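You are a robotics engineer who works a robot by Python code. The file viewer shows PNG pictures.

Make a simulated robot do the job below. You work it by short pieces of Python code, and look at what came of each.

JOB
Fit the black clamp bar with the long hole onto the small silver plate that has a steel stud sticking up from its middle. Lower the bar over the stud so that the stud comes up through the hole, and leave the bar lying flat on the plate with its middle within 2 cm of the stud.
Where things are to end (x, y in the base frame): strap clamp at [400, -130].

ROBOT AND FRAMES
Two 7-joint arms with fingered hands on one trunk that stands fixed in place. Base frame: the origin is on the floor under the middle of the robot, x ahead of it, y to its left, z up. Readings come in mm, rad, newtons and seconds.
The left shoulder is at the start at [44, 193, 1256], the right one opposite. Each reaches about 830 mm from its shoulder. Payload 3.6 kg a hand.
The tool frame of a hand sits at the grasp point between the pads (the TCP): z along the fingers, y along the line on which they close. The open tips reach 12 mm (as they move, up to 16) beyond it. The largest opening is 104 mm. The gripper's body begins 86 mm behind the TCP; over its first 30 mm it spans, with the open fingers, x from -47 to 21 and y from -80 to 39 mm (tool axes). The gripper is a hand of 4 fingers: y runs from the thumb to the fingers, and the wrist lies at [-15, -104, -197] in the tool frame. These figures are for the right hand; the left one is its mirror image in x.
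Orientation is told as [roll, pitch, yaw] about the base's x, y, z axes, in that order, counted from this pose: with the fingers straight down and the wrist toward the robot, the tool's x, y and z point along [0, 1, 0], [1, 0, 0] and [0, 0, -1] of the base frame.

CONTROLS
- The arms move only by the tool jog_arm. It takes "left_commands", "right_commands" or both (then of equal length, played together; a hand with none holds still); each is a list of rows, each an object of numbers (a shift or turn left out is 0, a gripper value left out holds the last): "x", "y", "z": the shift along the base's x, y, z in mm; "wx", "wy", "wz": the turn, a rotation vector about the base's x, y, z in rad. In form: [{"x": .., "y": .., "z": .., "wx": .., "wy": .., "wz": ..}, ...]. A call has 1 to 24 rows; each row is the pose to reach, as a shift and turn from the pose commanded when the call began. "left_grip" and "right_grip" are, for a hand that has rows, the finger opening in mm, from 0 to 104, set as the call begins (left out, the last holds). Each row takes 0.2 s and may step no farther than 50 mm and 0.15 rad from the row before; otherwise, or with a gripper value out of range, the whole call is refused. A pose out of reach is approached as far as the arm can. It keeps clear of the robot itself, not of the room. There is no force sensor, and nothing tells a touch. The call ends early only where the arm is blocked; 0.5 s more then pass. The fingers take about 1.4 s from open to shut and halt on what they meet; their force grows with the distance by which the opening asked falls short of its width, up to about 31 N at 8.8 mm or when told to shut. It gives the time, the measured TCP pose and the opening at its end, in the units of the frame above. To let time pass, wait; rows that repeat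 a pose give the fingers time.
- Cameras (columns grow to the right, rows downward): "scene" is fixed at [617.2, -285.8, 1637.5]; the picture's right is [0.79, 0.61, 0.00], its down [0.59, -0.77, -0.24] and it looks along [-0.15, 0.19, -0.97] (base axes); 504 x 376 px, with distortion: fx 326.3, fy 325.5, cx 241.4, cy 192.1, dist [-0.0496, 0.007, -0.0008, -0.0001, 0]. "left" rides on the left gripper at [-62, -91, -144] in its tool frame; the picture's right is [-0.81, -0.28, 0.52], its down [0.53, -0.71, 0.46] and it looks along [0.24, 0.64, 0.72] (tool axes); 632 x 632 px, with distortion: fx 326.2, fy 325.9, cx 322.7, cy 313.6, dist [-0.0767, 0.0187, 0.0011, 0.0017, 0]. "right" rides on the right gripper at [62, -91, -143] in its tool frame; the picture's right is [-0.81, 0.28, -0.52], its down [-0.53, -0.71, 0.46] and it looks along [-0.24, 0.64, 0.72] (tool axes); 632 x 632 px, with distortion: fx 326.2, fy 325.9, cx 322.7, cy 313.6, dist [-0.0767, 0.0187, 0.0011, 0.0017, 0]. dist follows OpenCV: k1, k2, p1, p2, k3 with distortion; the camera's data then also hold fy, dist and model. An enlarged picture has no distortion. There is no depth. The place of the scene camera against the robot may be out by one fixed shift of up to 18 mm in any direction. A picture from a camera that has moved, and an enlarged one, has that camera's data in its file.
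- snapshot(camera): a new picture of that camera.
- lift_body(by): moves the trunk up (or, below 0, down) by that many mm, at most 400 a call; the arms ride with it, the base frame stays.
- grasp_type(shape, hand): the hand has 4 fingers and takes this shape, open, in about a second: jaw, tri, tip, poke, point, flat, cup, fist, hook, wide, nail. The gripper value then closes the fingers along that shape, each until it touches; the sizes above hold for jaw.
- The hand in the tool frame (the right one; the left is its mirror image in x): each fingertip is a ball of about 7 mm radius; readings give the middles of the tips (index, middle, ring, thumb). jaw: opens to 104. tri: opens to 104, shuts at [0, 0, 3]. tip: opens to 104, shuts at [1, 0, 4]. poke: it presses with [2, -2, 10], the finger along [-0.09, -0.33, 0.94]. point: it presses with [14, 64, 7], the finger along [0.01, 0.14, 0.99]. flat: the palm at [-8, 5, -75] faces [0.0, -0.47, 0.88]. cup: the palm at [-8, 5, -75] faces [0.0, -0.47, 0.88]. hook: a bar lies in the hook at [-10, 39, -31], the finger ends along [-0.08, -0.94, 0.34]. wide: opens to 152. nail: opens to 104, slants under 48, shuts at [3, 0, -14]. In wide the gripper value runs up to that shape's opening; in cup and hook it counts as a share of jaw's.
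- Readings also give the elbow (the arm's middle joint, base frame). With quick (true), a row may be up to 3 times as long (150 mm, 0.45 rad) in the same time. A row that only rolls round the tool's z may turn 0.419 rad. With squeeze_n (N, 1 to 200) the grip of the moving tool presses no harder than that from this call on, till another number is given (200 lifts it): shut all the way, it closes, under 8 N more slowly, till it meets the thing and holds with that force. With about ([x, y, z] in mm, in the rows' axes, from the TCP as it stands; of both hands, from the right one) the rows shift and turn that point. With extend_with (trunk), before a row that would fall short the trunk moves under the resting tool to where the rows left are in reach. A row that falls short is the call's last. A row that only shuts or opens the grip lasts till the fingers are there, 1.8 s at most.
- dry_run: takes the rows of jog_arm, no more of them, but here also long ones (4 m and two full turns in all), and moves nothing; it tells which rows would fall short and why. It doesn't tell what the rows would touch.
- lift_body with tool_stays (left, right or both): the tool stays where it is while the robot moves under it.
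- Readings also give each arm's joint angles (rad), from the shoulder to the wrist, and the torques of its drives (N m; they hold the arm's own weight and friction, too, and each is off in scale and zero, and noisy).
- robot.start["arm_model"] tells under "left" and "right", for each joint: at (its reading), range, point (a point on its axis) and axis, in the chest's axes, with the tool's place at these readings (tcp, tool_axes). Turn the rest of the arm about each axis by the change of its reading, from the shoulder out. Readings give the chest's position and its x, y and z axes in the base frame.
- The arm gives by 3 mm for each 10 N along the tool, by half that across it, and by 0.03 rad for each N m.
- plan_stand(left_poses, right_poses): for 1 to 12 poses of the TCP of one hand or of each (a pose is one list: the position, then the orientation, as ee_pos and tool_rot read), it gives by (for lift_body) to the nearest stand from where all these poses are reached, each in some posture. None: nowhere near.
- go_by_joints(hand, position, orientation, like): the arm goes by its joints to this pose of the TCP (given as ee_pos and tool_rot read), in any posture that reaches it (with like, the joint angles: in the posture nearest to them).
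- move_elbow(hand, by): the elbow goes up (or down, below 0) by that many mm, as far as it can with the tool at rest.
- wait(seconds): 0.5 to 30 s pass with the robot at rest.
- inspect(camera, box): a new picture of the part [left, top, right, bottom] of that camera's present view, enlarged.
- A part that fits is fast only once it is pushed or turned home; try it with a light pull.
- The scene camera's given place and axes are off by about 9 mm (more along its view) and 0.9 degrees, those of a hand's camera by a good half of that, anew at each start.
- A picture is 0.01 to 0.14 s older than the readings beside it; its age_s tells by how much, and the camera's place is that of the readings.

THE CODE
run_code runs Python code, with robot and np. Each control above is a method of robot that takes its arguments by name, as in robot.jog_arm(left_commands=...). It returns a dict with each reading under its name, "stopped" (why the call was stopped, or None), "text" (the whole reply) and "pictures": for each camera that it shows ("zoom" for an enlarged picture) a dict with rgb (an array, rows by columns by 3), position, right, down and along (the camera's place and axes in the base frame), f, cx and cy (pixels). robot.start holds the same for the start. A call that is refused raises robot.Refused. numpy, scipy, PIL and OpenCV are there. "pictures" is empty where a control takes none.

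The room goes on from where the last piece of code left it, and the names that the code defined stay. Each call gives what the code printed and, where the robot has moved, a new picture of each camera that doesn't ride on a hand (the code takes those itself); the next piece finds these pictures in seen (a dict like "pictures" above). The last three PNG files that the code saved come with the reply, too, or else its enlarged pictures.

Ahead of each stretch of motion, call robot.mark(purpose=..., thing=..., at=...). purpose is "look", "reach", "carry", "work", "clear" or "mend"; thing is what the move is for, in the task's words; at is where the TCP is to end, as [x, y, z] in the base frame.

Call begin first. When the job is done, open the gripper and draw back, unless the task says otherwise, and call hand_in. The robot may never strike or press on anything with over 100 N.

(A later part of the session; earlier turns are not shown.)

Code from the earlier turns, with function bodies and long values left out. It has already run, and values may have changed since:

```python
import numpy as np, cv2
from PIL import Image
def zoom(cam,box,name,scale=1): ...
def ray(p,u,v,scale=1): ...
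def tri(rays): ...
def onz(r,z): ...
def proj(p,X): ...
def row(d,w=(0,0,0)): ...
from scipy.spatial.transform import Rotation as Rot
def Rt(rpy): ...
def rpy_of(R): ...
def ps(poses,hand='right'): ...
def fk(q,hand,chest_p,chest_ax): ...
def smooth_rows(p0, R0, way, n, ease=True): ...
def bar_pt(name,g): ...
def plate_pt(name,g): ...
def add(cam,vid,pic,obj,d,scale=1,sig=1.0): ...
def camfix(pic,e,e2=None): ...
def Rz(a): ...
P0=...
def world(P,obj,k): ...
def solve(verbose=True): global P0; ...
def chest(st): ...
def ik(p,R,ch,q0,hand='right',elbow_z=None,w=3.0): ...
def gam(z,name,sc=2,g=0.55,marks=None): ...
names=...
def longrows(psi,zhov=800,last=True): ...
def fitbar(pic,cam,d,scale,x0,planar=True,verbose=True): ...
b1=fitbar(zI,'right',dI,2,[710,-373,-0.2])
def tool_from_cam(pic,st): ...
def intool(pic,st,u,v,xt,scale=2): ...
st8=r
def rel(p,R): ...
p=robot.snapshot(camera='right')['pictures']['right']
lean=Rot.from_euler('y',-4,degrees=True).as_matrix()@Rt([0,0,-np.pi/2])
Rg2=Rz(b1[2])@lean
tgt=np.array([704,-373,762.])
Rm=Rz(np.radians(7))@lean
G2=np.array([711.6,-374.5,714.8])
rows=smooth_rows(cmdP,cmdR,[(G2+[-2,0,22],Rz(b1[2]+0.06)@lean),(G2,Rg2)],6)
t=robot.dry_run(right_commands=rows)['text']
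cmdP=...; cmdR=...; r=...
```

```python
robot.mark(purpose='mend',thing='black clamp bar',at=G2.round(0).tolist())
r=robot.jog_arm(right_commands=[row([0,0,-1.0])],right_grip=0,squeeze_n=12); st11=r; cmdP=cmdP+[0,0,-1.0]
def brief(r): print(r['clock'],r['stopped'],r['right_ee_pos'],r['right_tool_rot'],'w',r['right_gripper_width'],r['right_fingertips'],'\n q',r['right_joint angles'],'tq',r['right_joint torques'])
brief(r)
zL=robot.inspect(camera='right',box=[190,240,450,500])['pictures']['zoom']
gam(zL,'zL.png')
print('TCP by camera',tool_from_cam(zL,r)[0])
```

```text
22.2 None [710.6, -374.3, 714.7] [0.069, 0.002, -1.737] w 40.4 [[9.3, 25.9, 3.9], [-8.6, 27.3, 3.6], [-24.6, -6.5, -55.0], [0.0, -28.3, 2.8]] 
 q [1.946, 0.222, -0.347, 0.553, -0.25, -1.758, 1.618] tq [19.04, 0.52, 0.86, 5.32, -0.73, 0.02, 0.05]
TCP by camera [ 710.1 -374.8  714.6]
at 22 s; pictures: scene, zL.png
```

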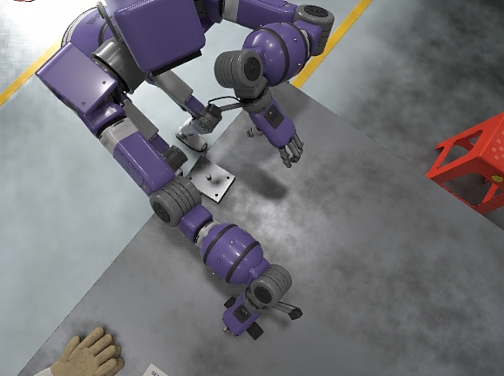

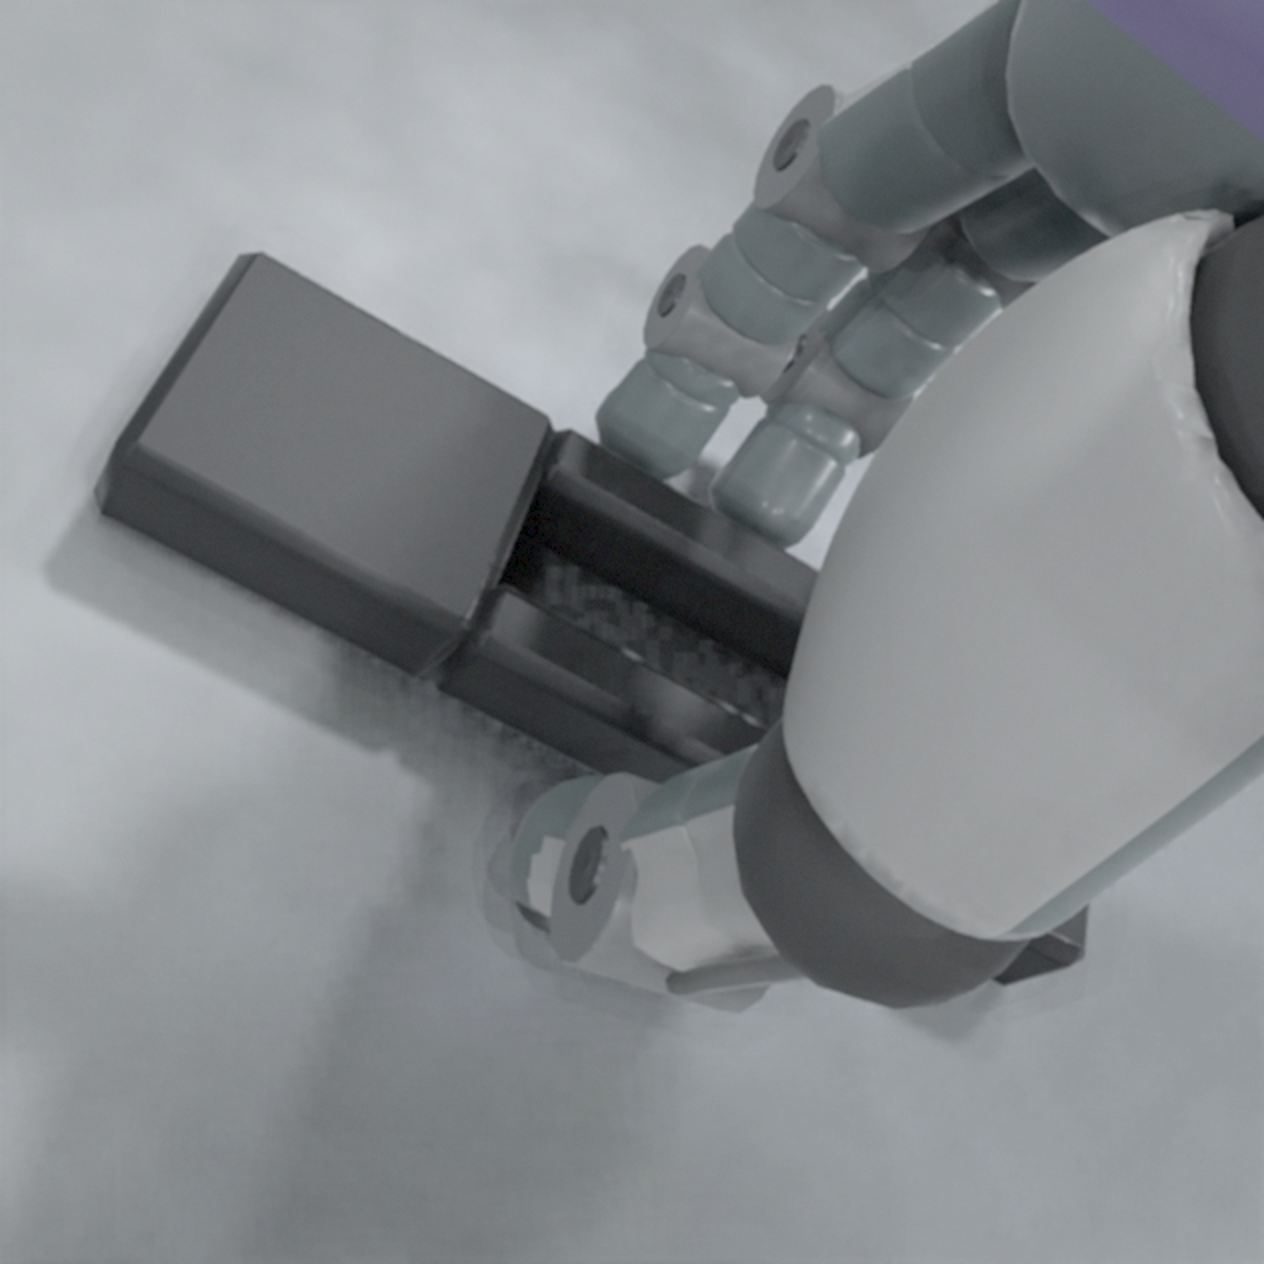

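```python
r=robot.inspect(camera='right',box=[190,240,450,500]); print([k for k in r if k!='pictures'], r['text'])
zL=r['pictures']['zoom']; gam(zL,'zL.png')
print(robot.dry_run(right_commands=[row([0,0,8])])['text'])
```

```text
['stopped', 'text', '2.35 times; it has an f, cx and cy of its own'] 2.35 times; it has an f, cx and cy of its own
every row is in reach
right fingertips at the last pose, as now bent (base frame): [[716.0, -397.0, 719.0], [698.0, -394.0, 718.0], [683.0, -362.0, 776.0], [714.0, -350.0, 720.0]]
at 22 s; pictures: scene, zL.png
```

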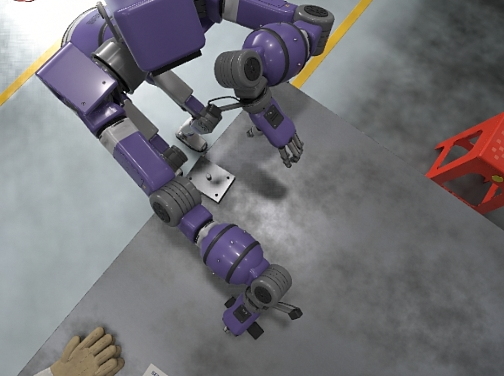

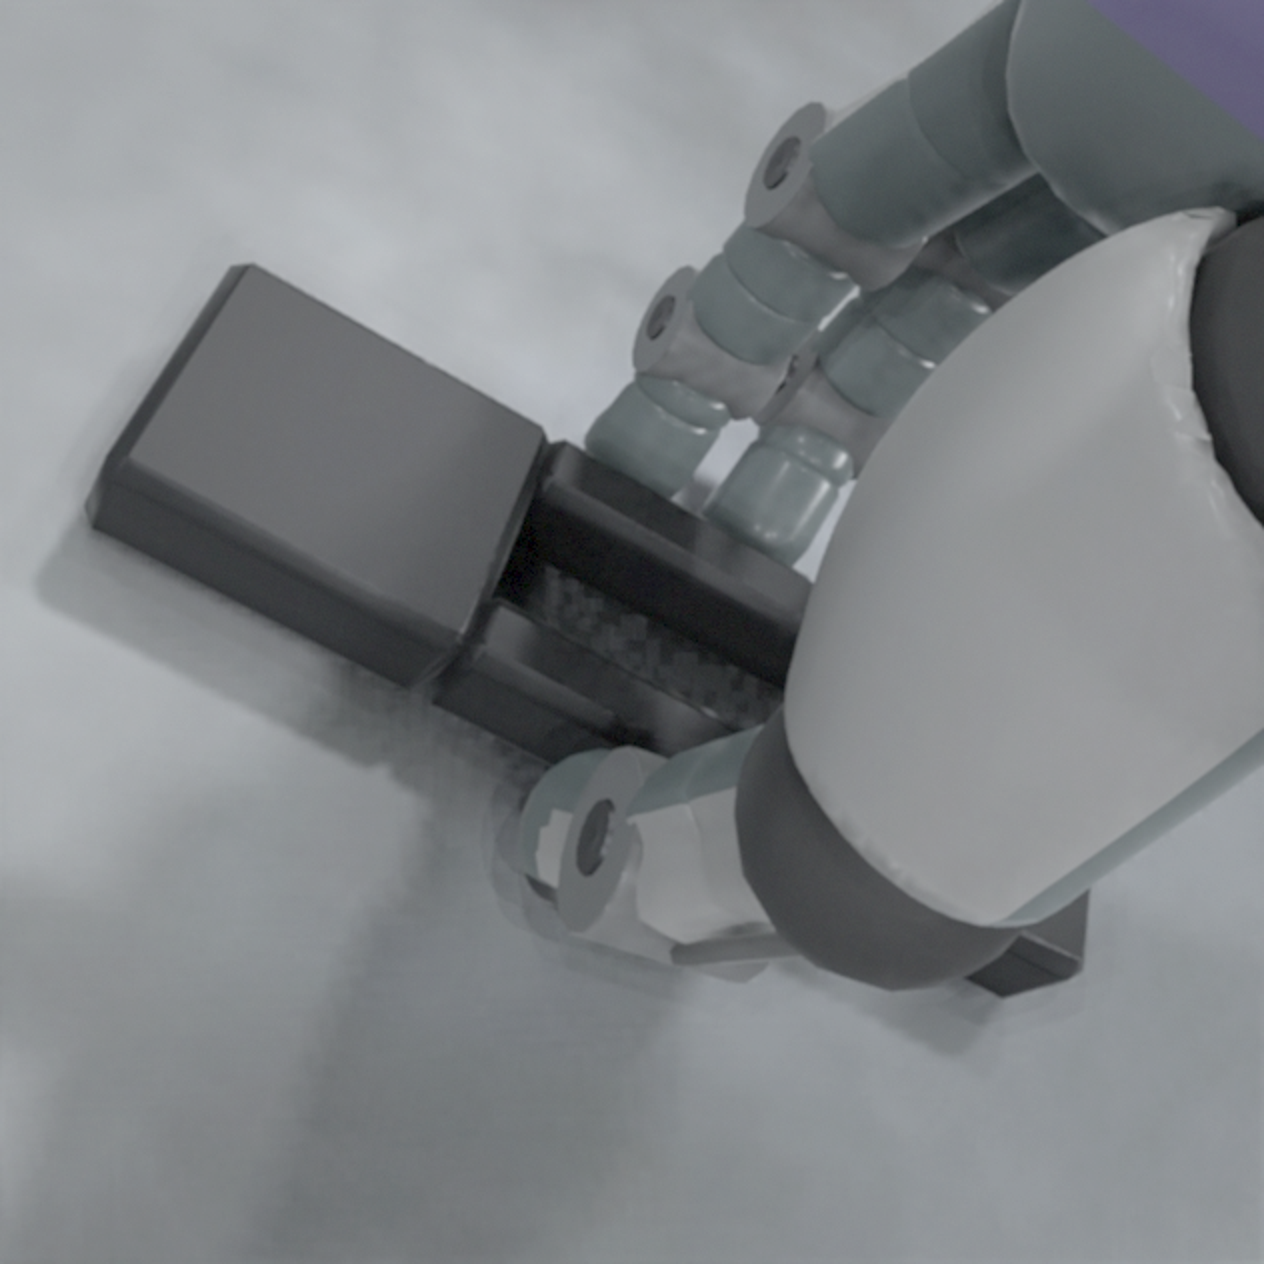

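```python
robot.mark(purpose='carry',thing='black clamp bar',at=[399,-133,744])
r=robot.jog_arm(right_commands=[row([0,0,z]) for z in (0,0.5,3,7,12,16)]); st12=r; cmdP=cmdP+[0,0,16]
brief(r)
zM=robot.inspect(camera='right',box=[190,240,450,500])['pictures']['zoom']
gam(zM,'zM.png')
```

```text
24.1 None [711.2, -373.0, 730.6] [0.067, 0.004, -1.734] w 26.2 [[8.5, 20.7, 4.4], [-9.3, 19.9, 3.7], [-24.5, -4.1, -65.1], [0.1, -22.3, 3.8]] 
 q [1.962, 0.227, -0.347, 0.576, -0.253, -1.791, 1.599] tq [21.81, 0.61, 0.71, 5.99, -1.06, 0.17, 0.09]
at 24 s; pictures: scene, zM.png
```

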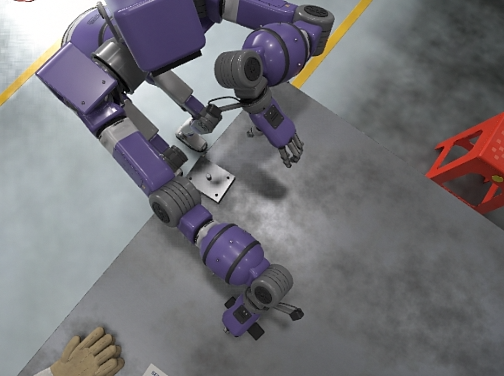

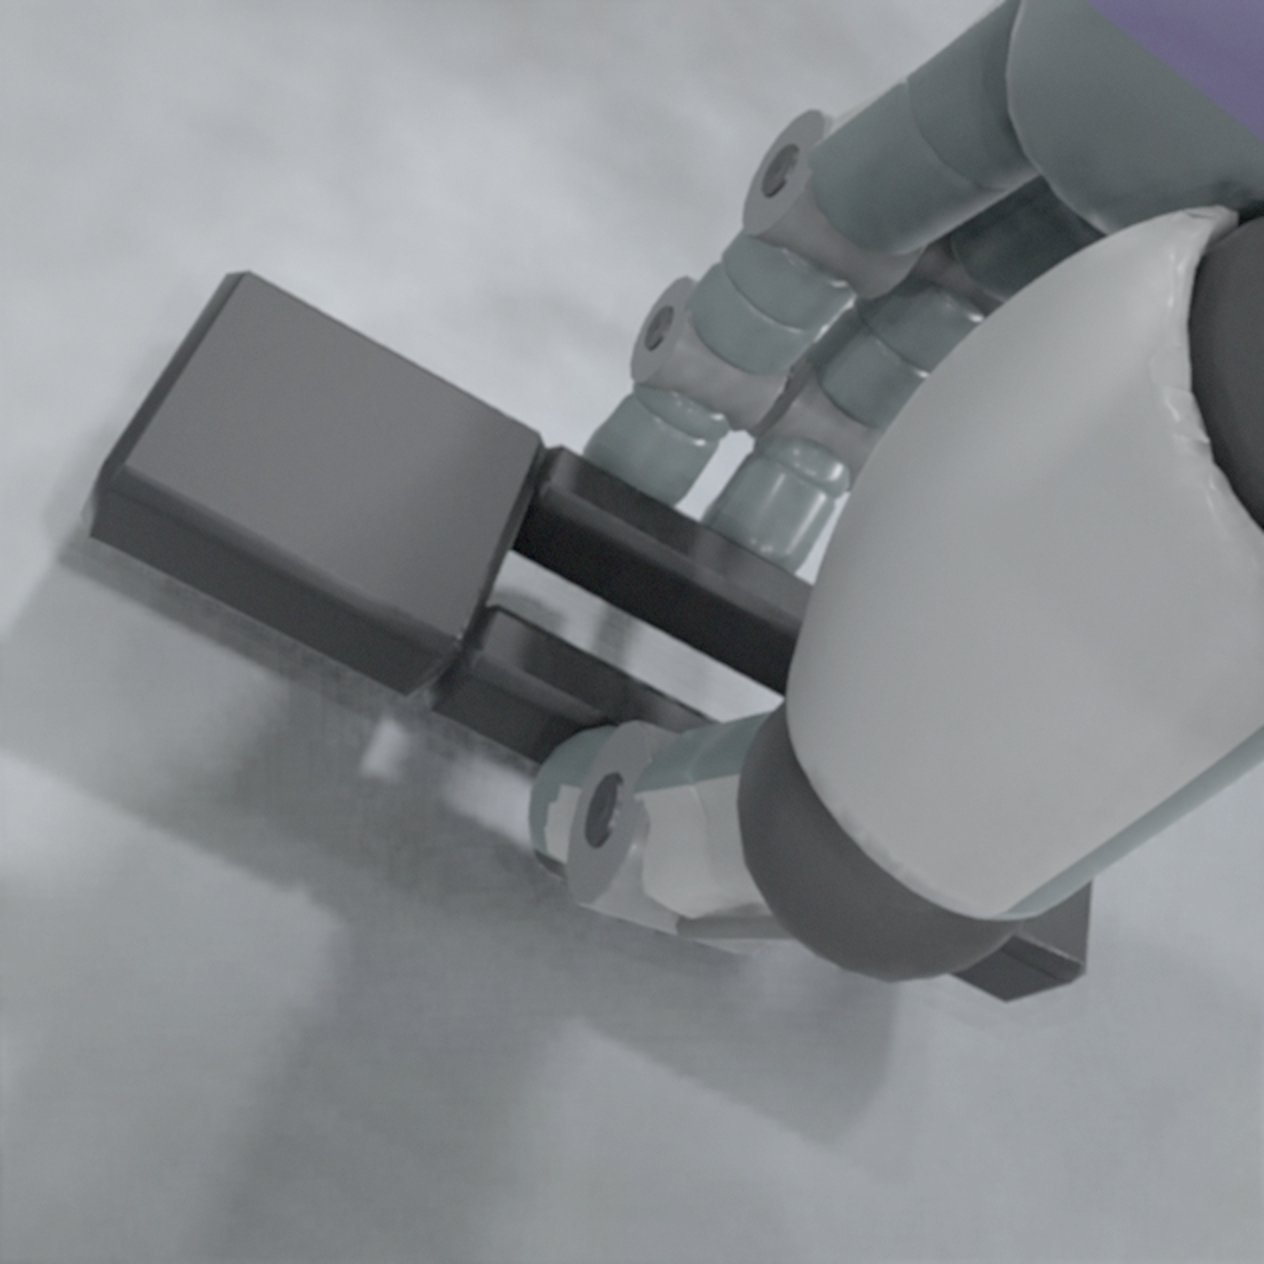

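```python
zM2=robot.inspect(camera='right',box=[190,240,450,500])['pictures']['zoom']
def shift(a,b,box):
    x0,y0,x1,y1=box
    A=cv2.cvtColor(a['rgb'],cv2.COLOR_RGB2GRAY).astype(np.float32);B=cv2.cvtColor(b['rgb'],cv2.COLOR_RGB2GRAY).astype(np.float32)
    m=cv2.matchTemplate(B[max(0,y0-20):y1+20,max(0,x0-20):x1+20],A[y0:y1,x0:x1],cv2.TM_CCOEFF_NORMED)
    j,i=np.unravel_index(m.argmax(),m.shape)
    sx=0.5*(m[j,i-1]-m[j,i+1])/(m[j,i-1]-2*m[j,i]+m[j,i+1]) if 0<i<m.shape[1]-1 else 0
    sy=0.5*(m[j-1,i]-m[j+1,i])/(m[j-1,i]-2*m[j,i]+m[j+1,i]) if 0<j<m.shape[0]-1 else 0
    return np.array([i+sx-min(20,x0),j+sy-min(20,y0)]),round(float(m.max()),2)
print(shift(zM,zM2,(95,120,155,170)),shift(zM,zM2,(510,460,555,510)))
dM=dict(FR=(244,273),FL=(126,466),fR=(536,436),fL=(454,638),gR=(562,449),gr=(549,482),gl=(494,610),gL=(481,649),FLb=(92,537),fLb=(406,696),gLb=(433,709),NL=(1080,964),NLb=(1007,1000))
x=fitbar(zM,'right',dM,2,[711,-374,720,0,0,-0.17],False)
S=np.r_[P0['plate'][:2],P0['zt'][0]+P0['pg'][2]]
def path(psi,zhov=790):
    H=np.array([S[0],S[1],zhov]); D=H-cmdP
    return [(cmdP+[-6,0,22],0.05*psi),(cmdP+D*[.25,.10,0.95],0.30*psi),(cmdP+D*[.7,.5,1.15],0.72*psi),(H,psi)]
for deg in (130,145,160,175):
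    W=path(np.radians(deg))+[(np.array([S[0],S[1],S[2]+11]),np.radians(deg))]
    print(deg,robot.dry_run(right_commands=[row(p-cmdP,(0,0,a)) for p,a in W])['text'].split('\n')[0])
    q=np.array(st12['right_joint angles'])
    for p,a in W:
        q,e,el=ik(p,Rz(a)@cmdR,chest(st12),q)
        with np.printoptions(precision=2): print('    ',q,round(e,1),el.round(0))
```

```text
(array([0., 0.]), 1.0) (array([0., 0.]), 1.0)
bar [ 713.149 -373.53   719.205    0.001    0.018   -0.164] rms 0.8399122767170193
130 right hand would fall short: row 4, 5 (row 4: joint 4 at its end (1 is at the shoulder); short by 70.0 mm and 0.297 rad; the last pose is in reach with the trunk moved by 100.0 mm; with extend_with the robot looks for a place from which the rows are in reach)
     [ 1.89  0.28 -0.35  0.81 -0.22 -1.87  1.47] 0.0 [ 404. -270.  868.]
     [ 1.54  0.2   0.05  1.64 -0.39 -1.99  0.67] 0.0 [ 359. -258.  772.]
     [ 1.24  0.75 -0.06  2.35  0.82 -1.99  0.72] 0.0 [ 255. -406.  774.]
     [ 1.38  0.81 -0.34  2.49  1.25 -1.79  0.64] 22.8 [ 273. -414.  800.]
     [ 1.45  1.1  -0.7   2.49  1.18 -1.36  0.67] 24.4 [ 236. -464.  855.]
145 right hand would fall short: row 4, 5 (row 4: joint 4 at its end (1 is at the shoulder); short by 12.0 mm and 0.052 rad; the last pose is in reach with the trunk moved by 50.0 mm; with extend_with the robot looks for a place from which the rows are in reach)
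     [ 1.89  0.28 -0.35  0.82 -0.22 -1.87  1.46] 0.0 [ 403. -271.  866.]
     [ 1.53  0.27  0.01  1.66 -0.27 -1.99  0.67] 0.0 [ 353. -276.  772.]
     [ 1.21  0.67  0.05  2.31  0.88 -1.99  0.47] 0.0 [ 257. -389.  757.]
     [ 1.24  0.6  -0.11  2.49  1.27 -1.95  0.3 ] 6.5 [ 271. -366.  746.]
     [ 1.06  0.68 -0.15  2.49  1.17 -1.77  0.2 ] 7.6 [ 225. -385.  734.]
160 every row is in reach
     [ 1.88  0.29 -0.35  0.84 -0.21 -1.87  1.45] 0.0 [ 402. -273.  865.]
     [ 1.55  0.56 -0.27  1.68  0.18 -1.97  0.95] 0.0 [ 332. -354.  799.]
     [ 1.21  0.63  0.12  2.25  0.96 -1.98  0.26] 0.0 [ 261. -380.  751.]
     [ 1.23  0.53 -0.06  2.43  1.38 -1.99  0.06] 0.0 [ 275. -351.  737.]
     [ 1.05  0.54 -0.06  2.43  1.26 -1.89 -0.08] 0.0 [ 232. -353.  714.]
175 every row is in reach
     [ 1.88  0.29 -0.35  0.85 -0.21 -1.87  1.44] 0.0 [ 402. -274.  863.]
     [ 1.54  0.58 -0.26  1.7   0.23 -1.94  0.89] 0.0 [ 328. -359.  798.]
     [ 1.23  0.62  0.14  2.18  1.07 -1.97  0.09] 0.0 [ 263. -379.  752.]
     [ 1.28  0.54 -0.1   2.32  1.52 -1.99 -0.15] 0.0 [ 283. -351.  745.]
     [ 1.11  0.55 -0.1   2.33  1.4  -1.91 -0.29] 0.0 [ 247. -354.  722.]
at 24 s; pictures: scene, 177_zoom.png
```

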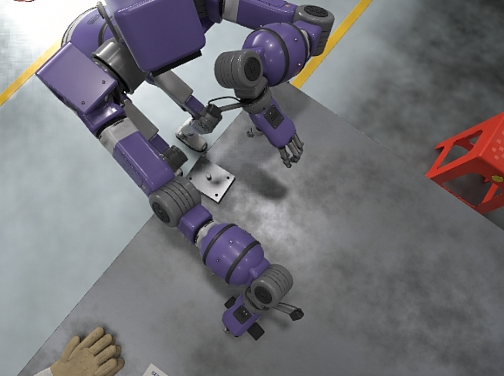

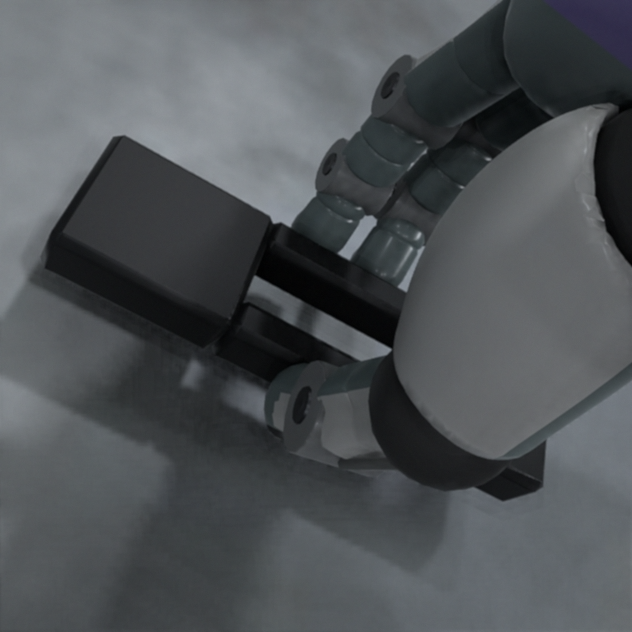

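```python
W=[(cmdP+[-10,1,22],Rz(0.10)@cmdR),(np.array([660,-366,778.]),Rz(0.55)@cmdR)]
rows=smooth_rows(cmdP,cmdR,W,7)
t=robot.dry_run(right_commands=rows)['text'];print(t)
q=np.array(st12['right_joint angles'])
for p,R in W:
    q,e,el=ik(p,R,chest(st12),q); print(q,e,el)
if 'every row is in reach' in t and el[2]>800:
    robot.mark(purpose='carry',thing='black clamp bar',at=[399,-133,744])
    r=robot.jog_arm(right_commands=rows); cmdP,cmdR=W[-1]; brief(r); print(r['right_elbow'])
    if r['right_gripper_width']>20:
        r=robot.lift_body(by=200,tool_stays='right'); print(r['text'])
    st13=r
    zN=robot.inspect(camera='right',box=[190,240,450,500])['pictures']['zoom']
    gam(zN,'zN.png')
    print(shift(zM,zN,(95,120,155,170)),shift(zM,zN,(510,460,555,510)))
```

```text
max step 14.3 mm 0.100 rad
every row is in reach
right fingertips at the last pose, as now bent (base frame): [[675.0, -381.0, 776.0], [658.0, -387.0, 774.0], [629.0, -372.0, 842.0], [650.0, -345.0, 776.0]]
[ 1.9  0.3 -0.4  0.8 -0.2 -1.9  1.5] 0.004426239375870273 [ 402.7 -271.4  864.5]
[ 1.7  0.5 -0.3  1.4 -0.  -2.   1.1] 0.005386890771275438 [ 358.  -328.4  813.8]
26.0 None [658.5, -367.4, 779.0] [0.07, -0.003, -1.185] w 26.2 [[8.5, 20.7, 4.4], [-9.3, 19.9, 3.7], [-25.0, -5.7, -65.2], [0.1, -22.3, 3.8]] 
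 q [1.644, 0.456, -0.29, 1.445, -0.04, -1.981, 1.087] tq [17.62, 3.32, 3.54, 5.34, -0.72, 0.6, 0.06]
[359.3, -321.3, 809.9]
clock: 29.6
left_ee_pos: [509.6, -18.0, 1107.3]
left_tool_rot: [0.0, 0.002, 0.002]
left_gripper_width: 104.0
left_shape: jaw
left_fingertips: [[-6.1, 57.8, 2.8], [10.9, 58.2, 3.9], [28.0, 60.3, 0.1], [0.4, -58.9, 2.0]]
left_joint angles: [2.044, 0.243, -1.012, 1.822, 0.949, -2.012, 1.244]
left_joint torques: [15.35, 0.12, 4.5, -0.7, -0.22, 0.25, -0.16]
left_elbow: [385.8, 244.2, 1151.9]
right_ee_pos: [659.4, -365.4, 778.1]
right_tool_rot: [0.067, -0.001, -1.184]
right_gripper_width: 26.2
right_shape: tri
right_fingertips: [[8.5, 20.7, 4.4], [-9.3, 19.9, 3.7], [-25.0, -5.7, -65.2], [0.1, -22.3, 3.8]]
right_joint angles: [1.314, 0.365, -0.389, 0.995, -0.075, -1.45, 1.311]
right_joint torques: [19.08, 3.9, 3.03, 6.39, -0.96, 0.31, 0.06]
right_elbow: [304.4, -291.6, 962.7]
trunk travel left (down, up): [-384.0, 152.0]
chest position: [57.0, 0.0, 1160.3]
chest axes: [[0.8702, 0.0001, -0.4927], [0.0, 1.0, 0.0001], [0.4927, -0.0001, 0.8702]]
(array([-0.9,  2.2]), 0.99) (array([ 0.8, -0.1]), 0.99)
at 30 s; pictures: scene, zN.png
```

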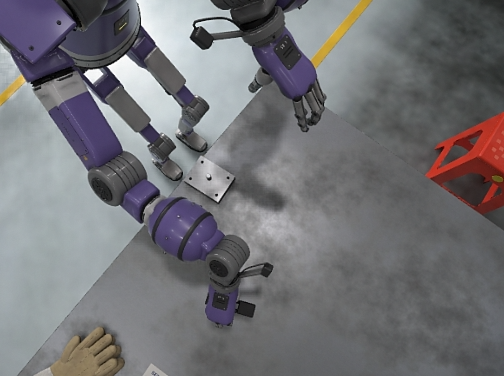

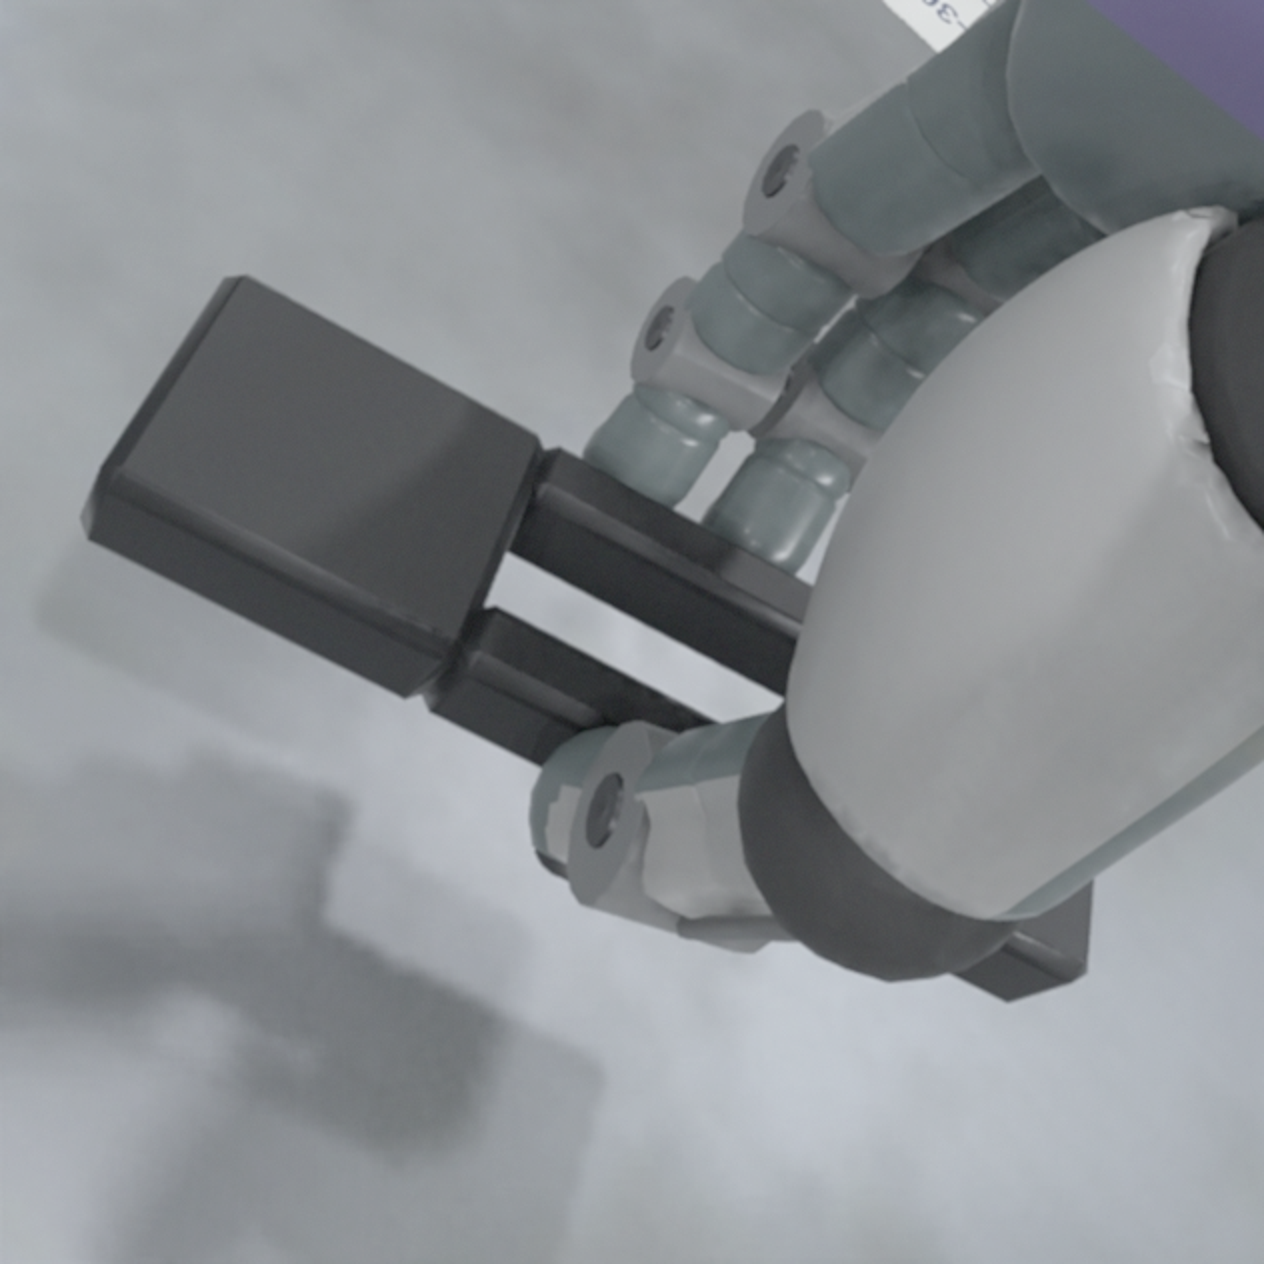

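```python
zL1p=robot.inspect(camera='left',box=[462,440,632,610])['pictures']['zoom']
dN=dict(FR=(242,277),FL=(123,470),fR=(534,438),fL=(452,640),gR=(561,451),gr=(548,484),gl=(493,612),gL=(480,651),FLb=(90,540),fLb=(405,698),gLb=(432,711),NL=(1081,963),NLb=(1008,1000))
x=fitbar(zN,'right',dN,2,[660,-366,766,0,0,0.38],False)
Tp,TR=tool_from_cam(zN,st13)
bT=TR.T@(x[:3]-Tp); bR=TR.T@Rot.from_euler('xyz',x[3:]).as_matrix()
print('bar in tool',bT)
Rbar=Rz(P0['plate'][2]+np.pi/2)
Rh=Rbar@bR.T
stud_in_bar=np.array([-1.5,0,0])
Hb=np.r_[S[:2],S[2]+P0['pg'][5]+15]-Rbar@stud_in_bar
Hp=Hb-Rh@bT
print('hover',Hp,rpy_of(Rh).round(3).tolist())
w=Rot.from_matrix(Rh@cmdR.T).as_rotvec(); D=Hp-cmdP
part=lambda a:Rot.from_rotvec(a*w).as_matrix()@cmdR
W=[(cmdP+D*[.35,.3,0]+[0,0,22],part(.4)),(cmdP+D*[.8,.78,0]+[0,0,24],part(.85)),(Hp,Rh)]
rows=smooth_rows(cmdP,cmdR,W,16)
t=robot.dry_run(right_commands=rows)['text'];print(t)
q=np.array(st13['right_joint angles'])
for p,R in W+[(Hp-[0,0,40],Rh)]:
    q,e,el=ik(p,R,chest(st13),q); print(q,e,el)
if 'every row is in reach' in t:
    robot.mark(purpose='carry',thing='black clamp bar',at=(Hp-[0,0,40]).round(0).tolist())
    r=robot.jog_arm(right_commands=rows); cmdP,cmdR=Hp,Rh; brief(r); print(r['right_elbow']); st14=r
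    zO=robot.inspect(camera='right',box=[150,220,470,540])['pictures']['zoom']
    gam(zO,'zO.png')
    zL2p=robot.inspect(camera='left',box=[462,440,632,610])['pictures']['zoom']; gam(zL2p,'zL2p.png',1)
    zS2=robot.inspect(camera='scene',box=[168,145,252,208])['pictures']['zoom']; gam(zS2,'zS2.png',2)
```

```text
bar [ 659.778 -363.509  765.533   -0.006    0.023    0.389] rms 0.7009788719435143
bar in tool [ 0.3 -1.2 11.3]
hover [ 400.3 -133.   783.7] [0.09, 0.005, 0.093]
max step 29.1 mm 0.108 rad
every row is in reach
right fingertips at the last pose, as now bent (base frame): [[418.0, -121.0, 782.0], [420.0, -139.0, 780.0], [398.0, -164.0, 849.0], [377.0, -134.0, 782.0]]
[ 1.   0.6 -0.4  1.8  0.2 -1.5  1.1] 0.005070030902197589 [ 209.9 -360.1  922.8]
[ 0.7  0.8 -0.5  2.2  0.4 -1.4  0.9] 0.0030449823597546136 [ 142.9 -398.4  924.3]
[ 0.6  0.8 -0.6  2.4  0.3 -1.4  0.9] 0.0011699469730556034 [ 122.1 -394.2  915.3]
[ 0.6  0.7 -0.6  2.3  0.2 -1.3  0.9] 0.0012288034247781674 [ 108.5 -390.   909.5]
33.2 None [398.7, -133.5, 784.8] [0.09, 0.007, 0.093] w 26.4 [[8.5, 20.7, 4.4], [-9.3, 19.9, 3.7], [-25.3, -4.3, -66.1], [0.1, -22.3, 3.8]] 
 q [0.562, 0.695, -0.539, 2.361, 0.262, -1.407, 0.794] tq [6.77, 4.12, 4.74, 5.92, -0.5, 0.82, 0.04]
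[112.0, -382.0, 902.9]
at 33 s; pictures: scene, zO.png, zL2p.png, zS2.png
```

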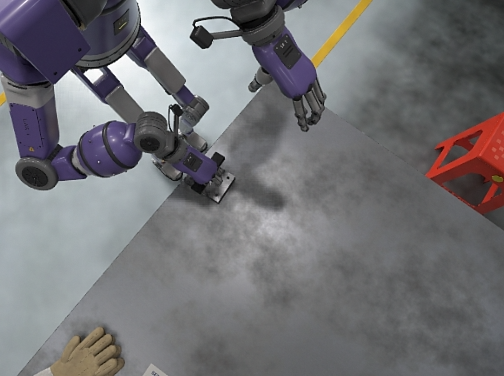

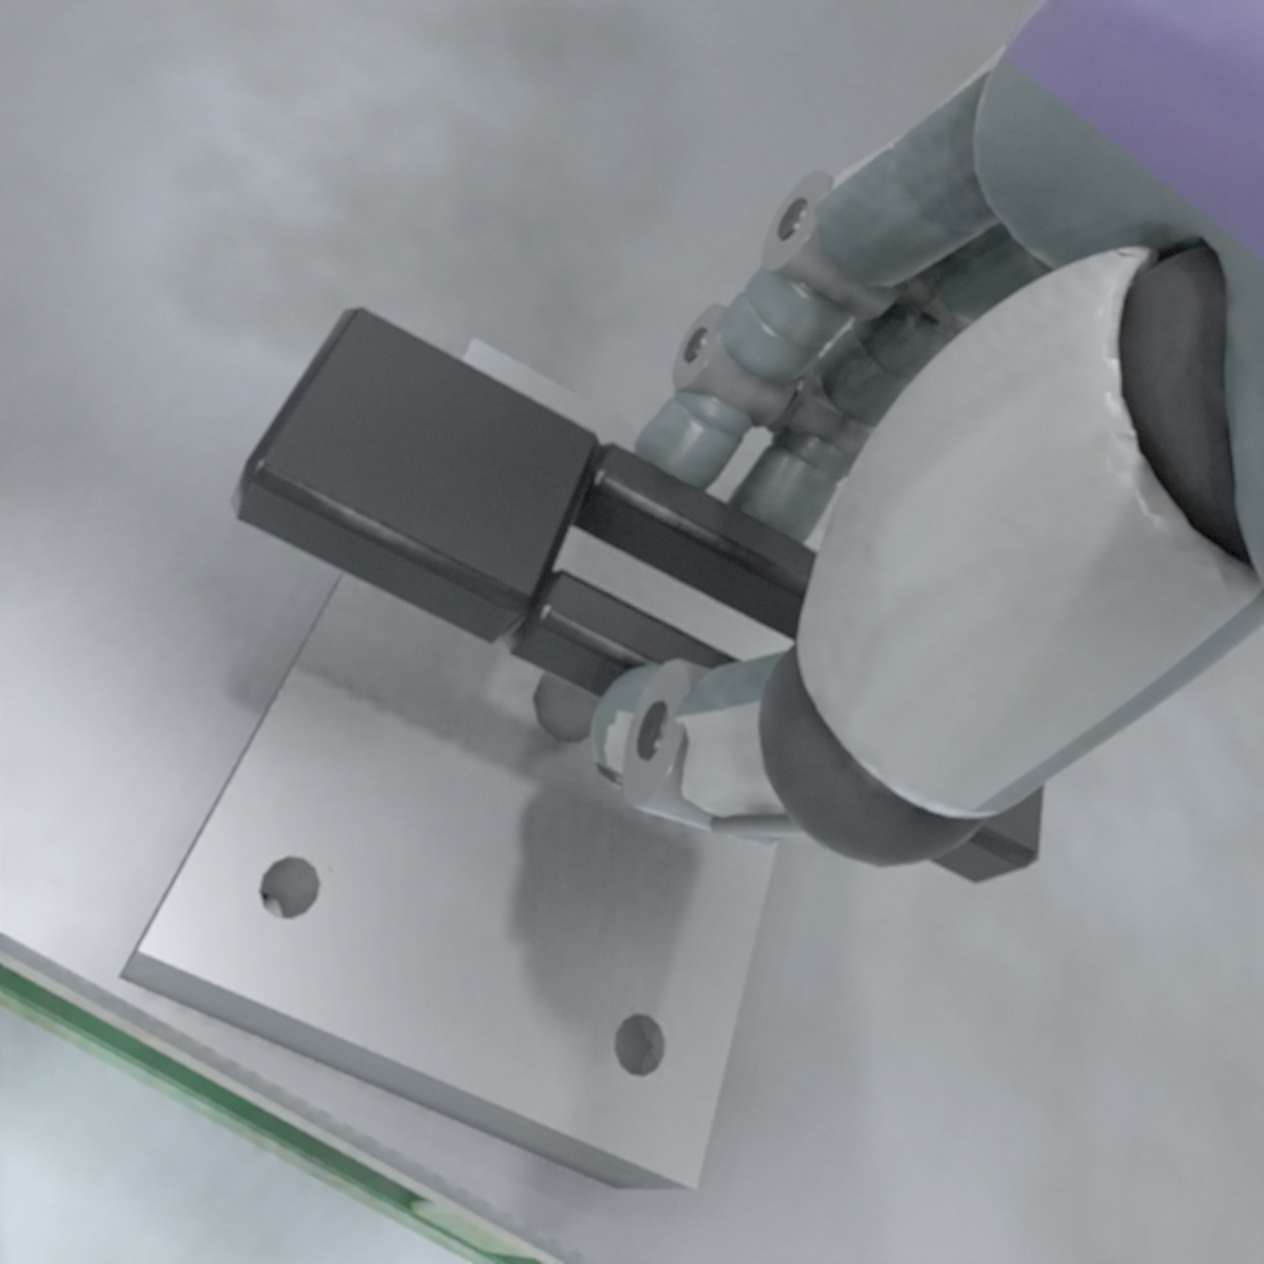

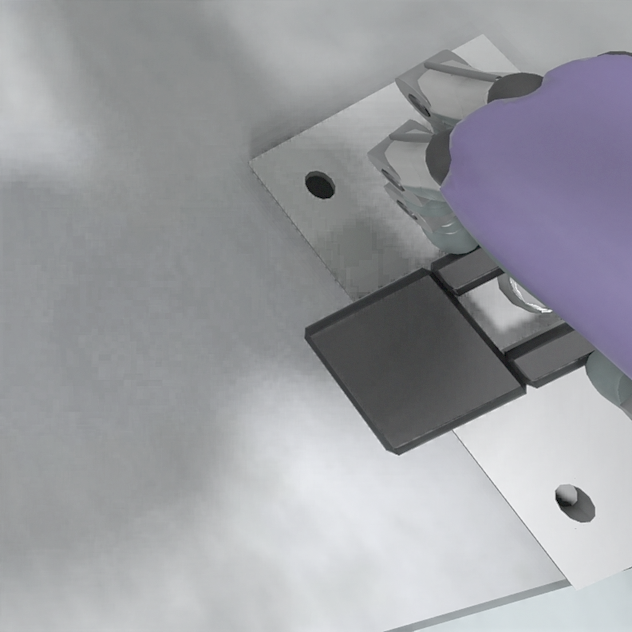

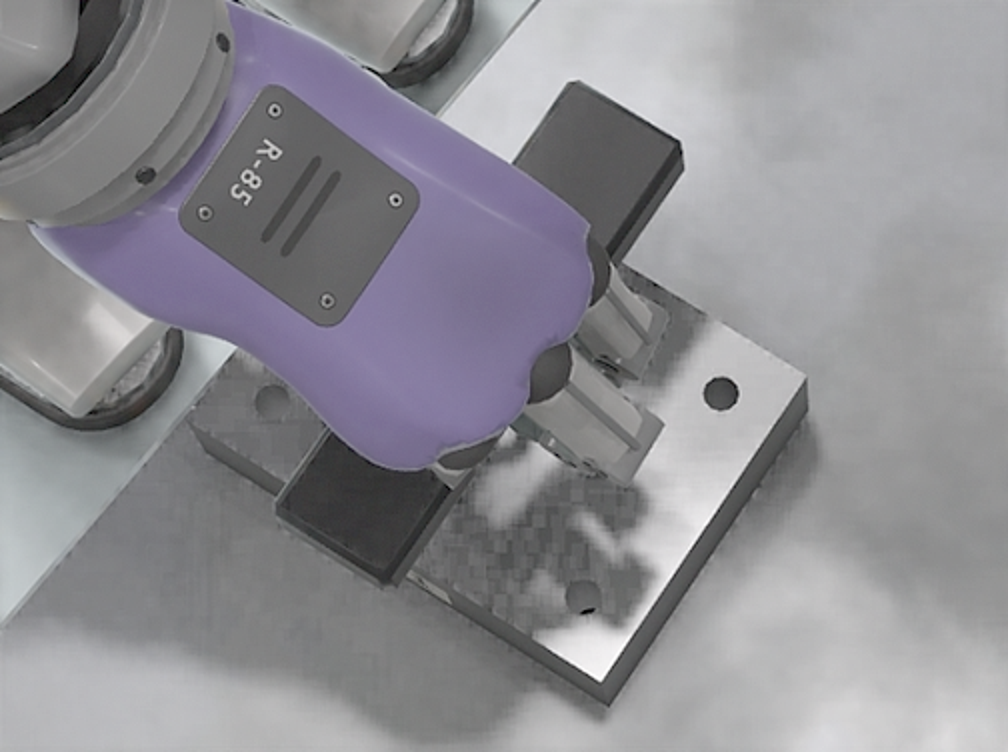

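```python
zL3=robot.inspect(camera='left',box=[540,480,632,572])['pictures']['zoom']; gam(zL3,'zL3.png',2)
gam(zL1p,'zL1p.png',2); gam(zL2p,'zL2p.png',2)
print(zL1p['position'],zL2p['position'],zL3['position'])
```

```text
[ 418.8  -80.6 1250.8] [ 416.6  -81.3 1250.8] [ 416.6  -81.3 1250.8]
at 33 s; pictures: zL3.png, zL1p.png, zL2p.png
```

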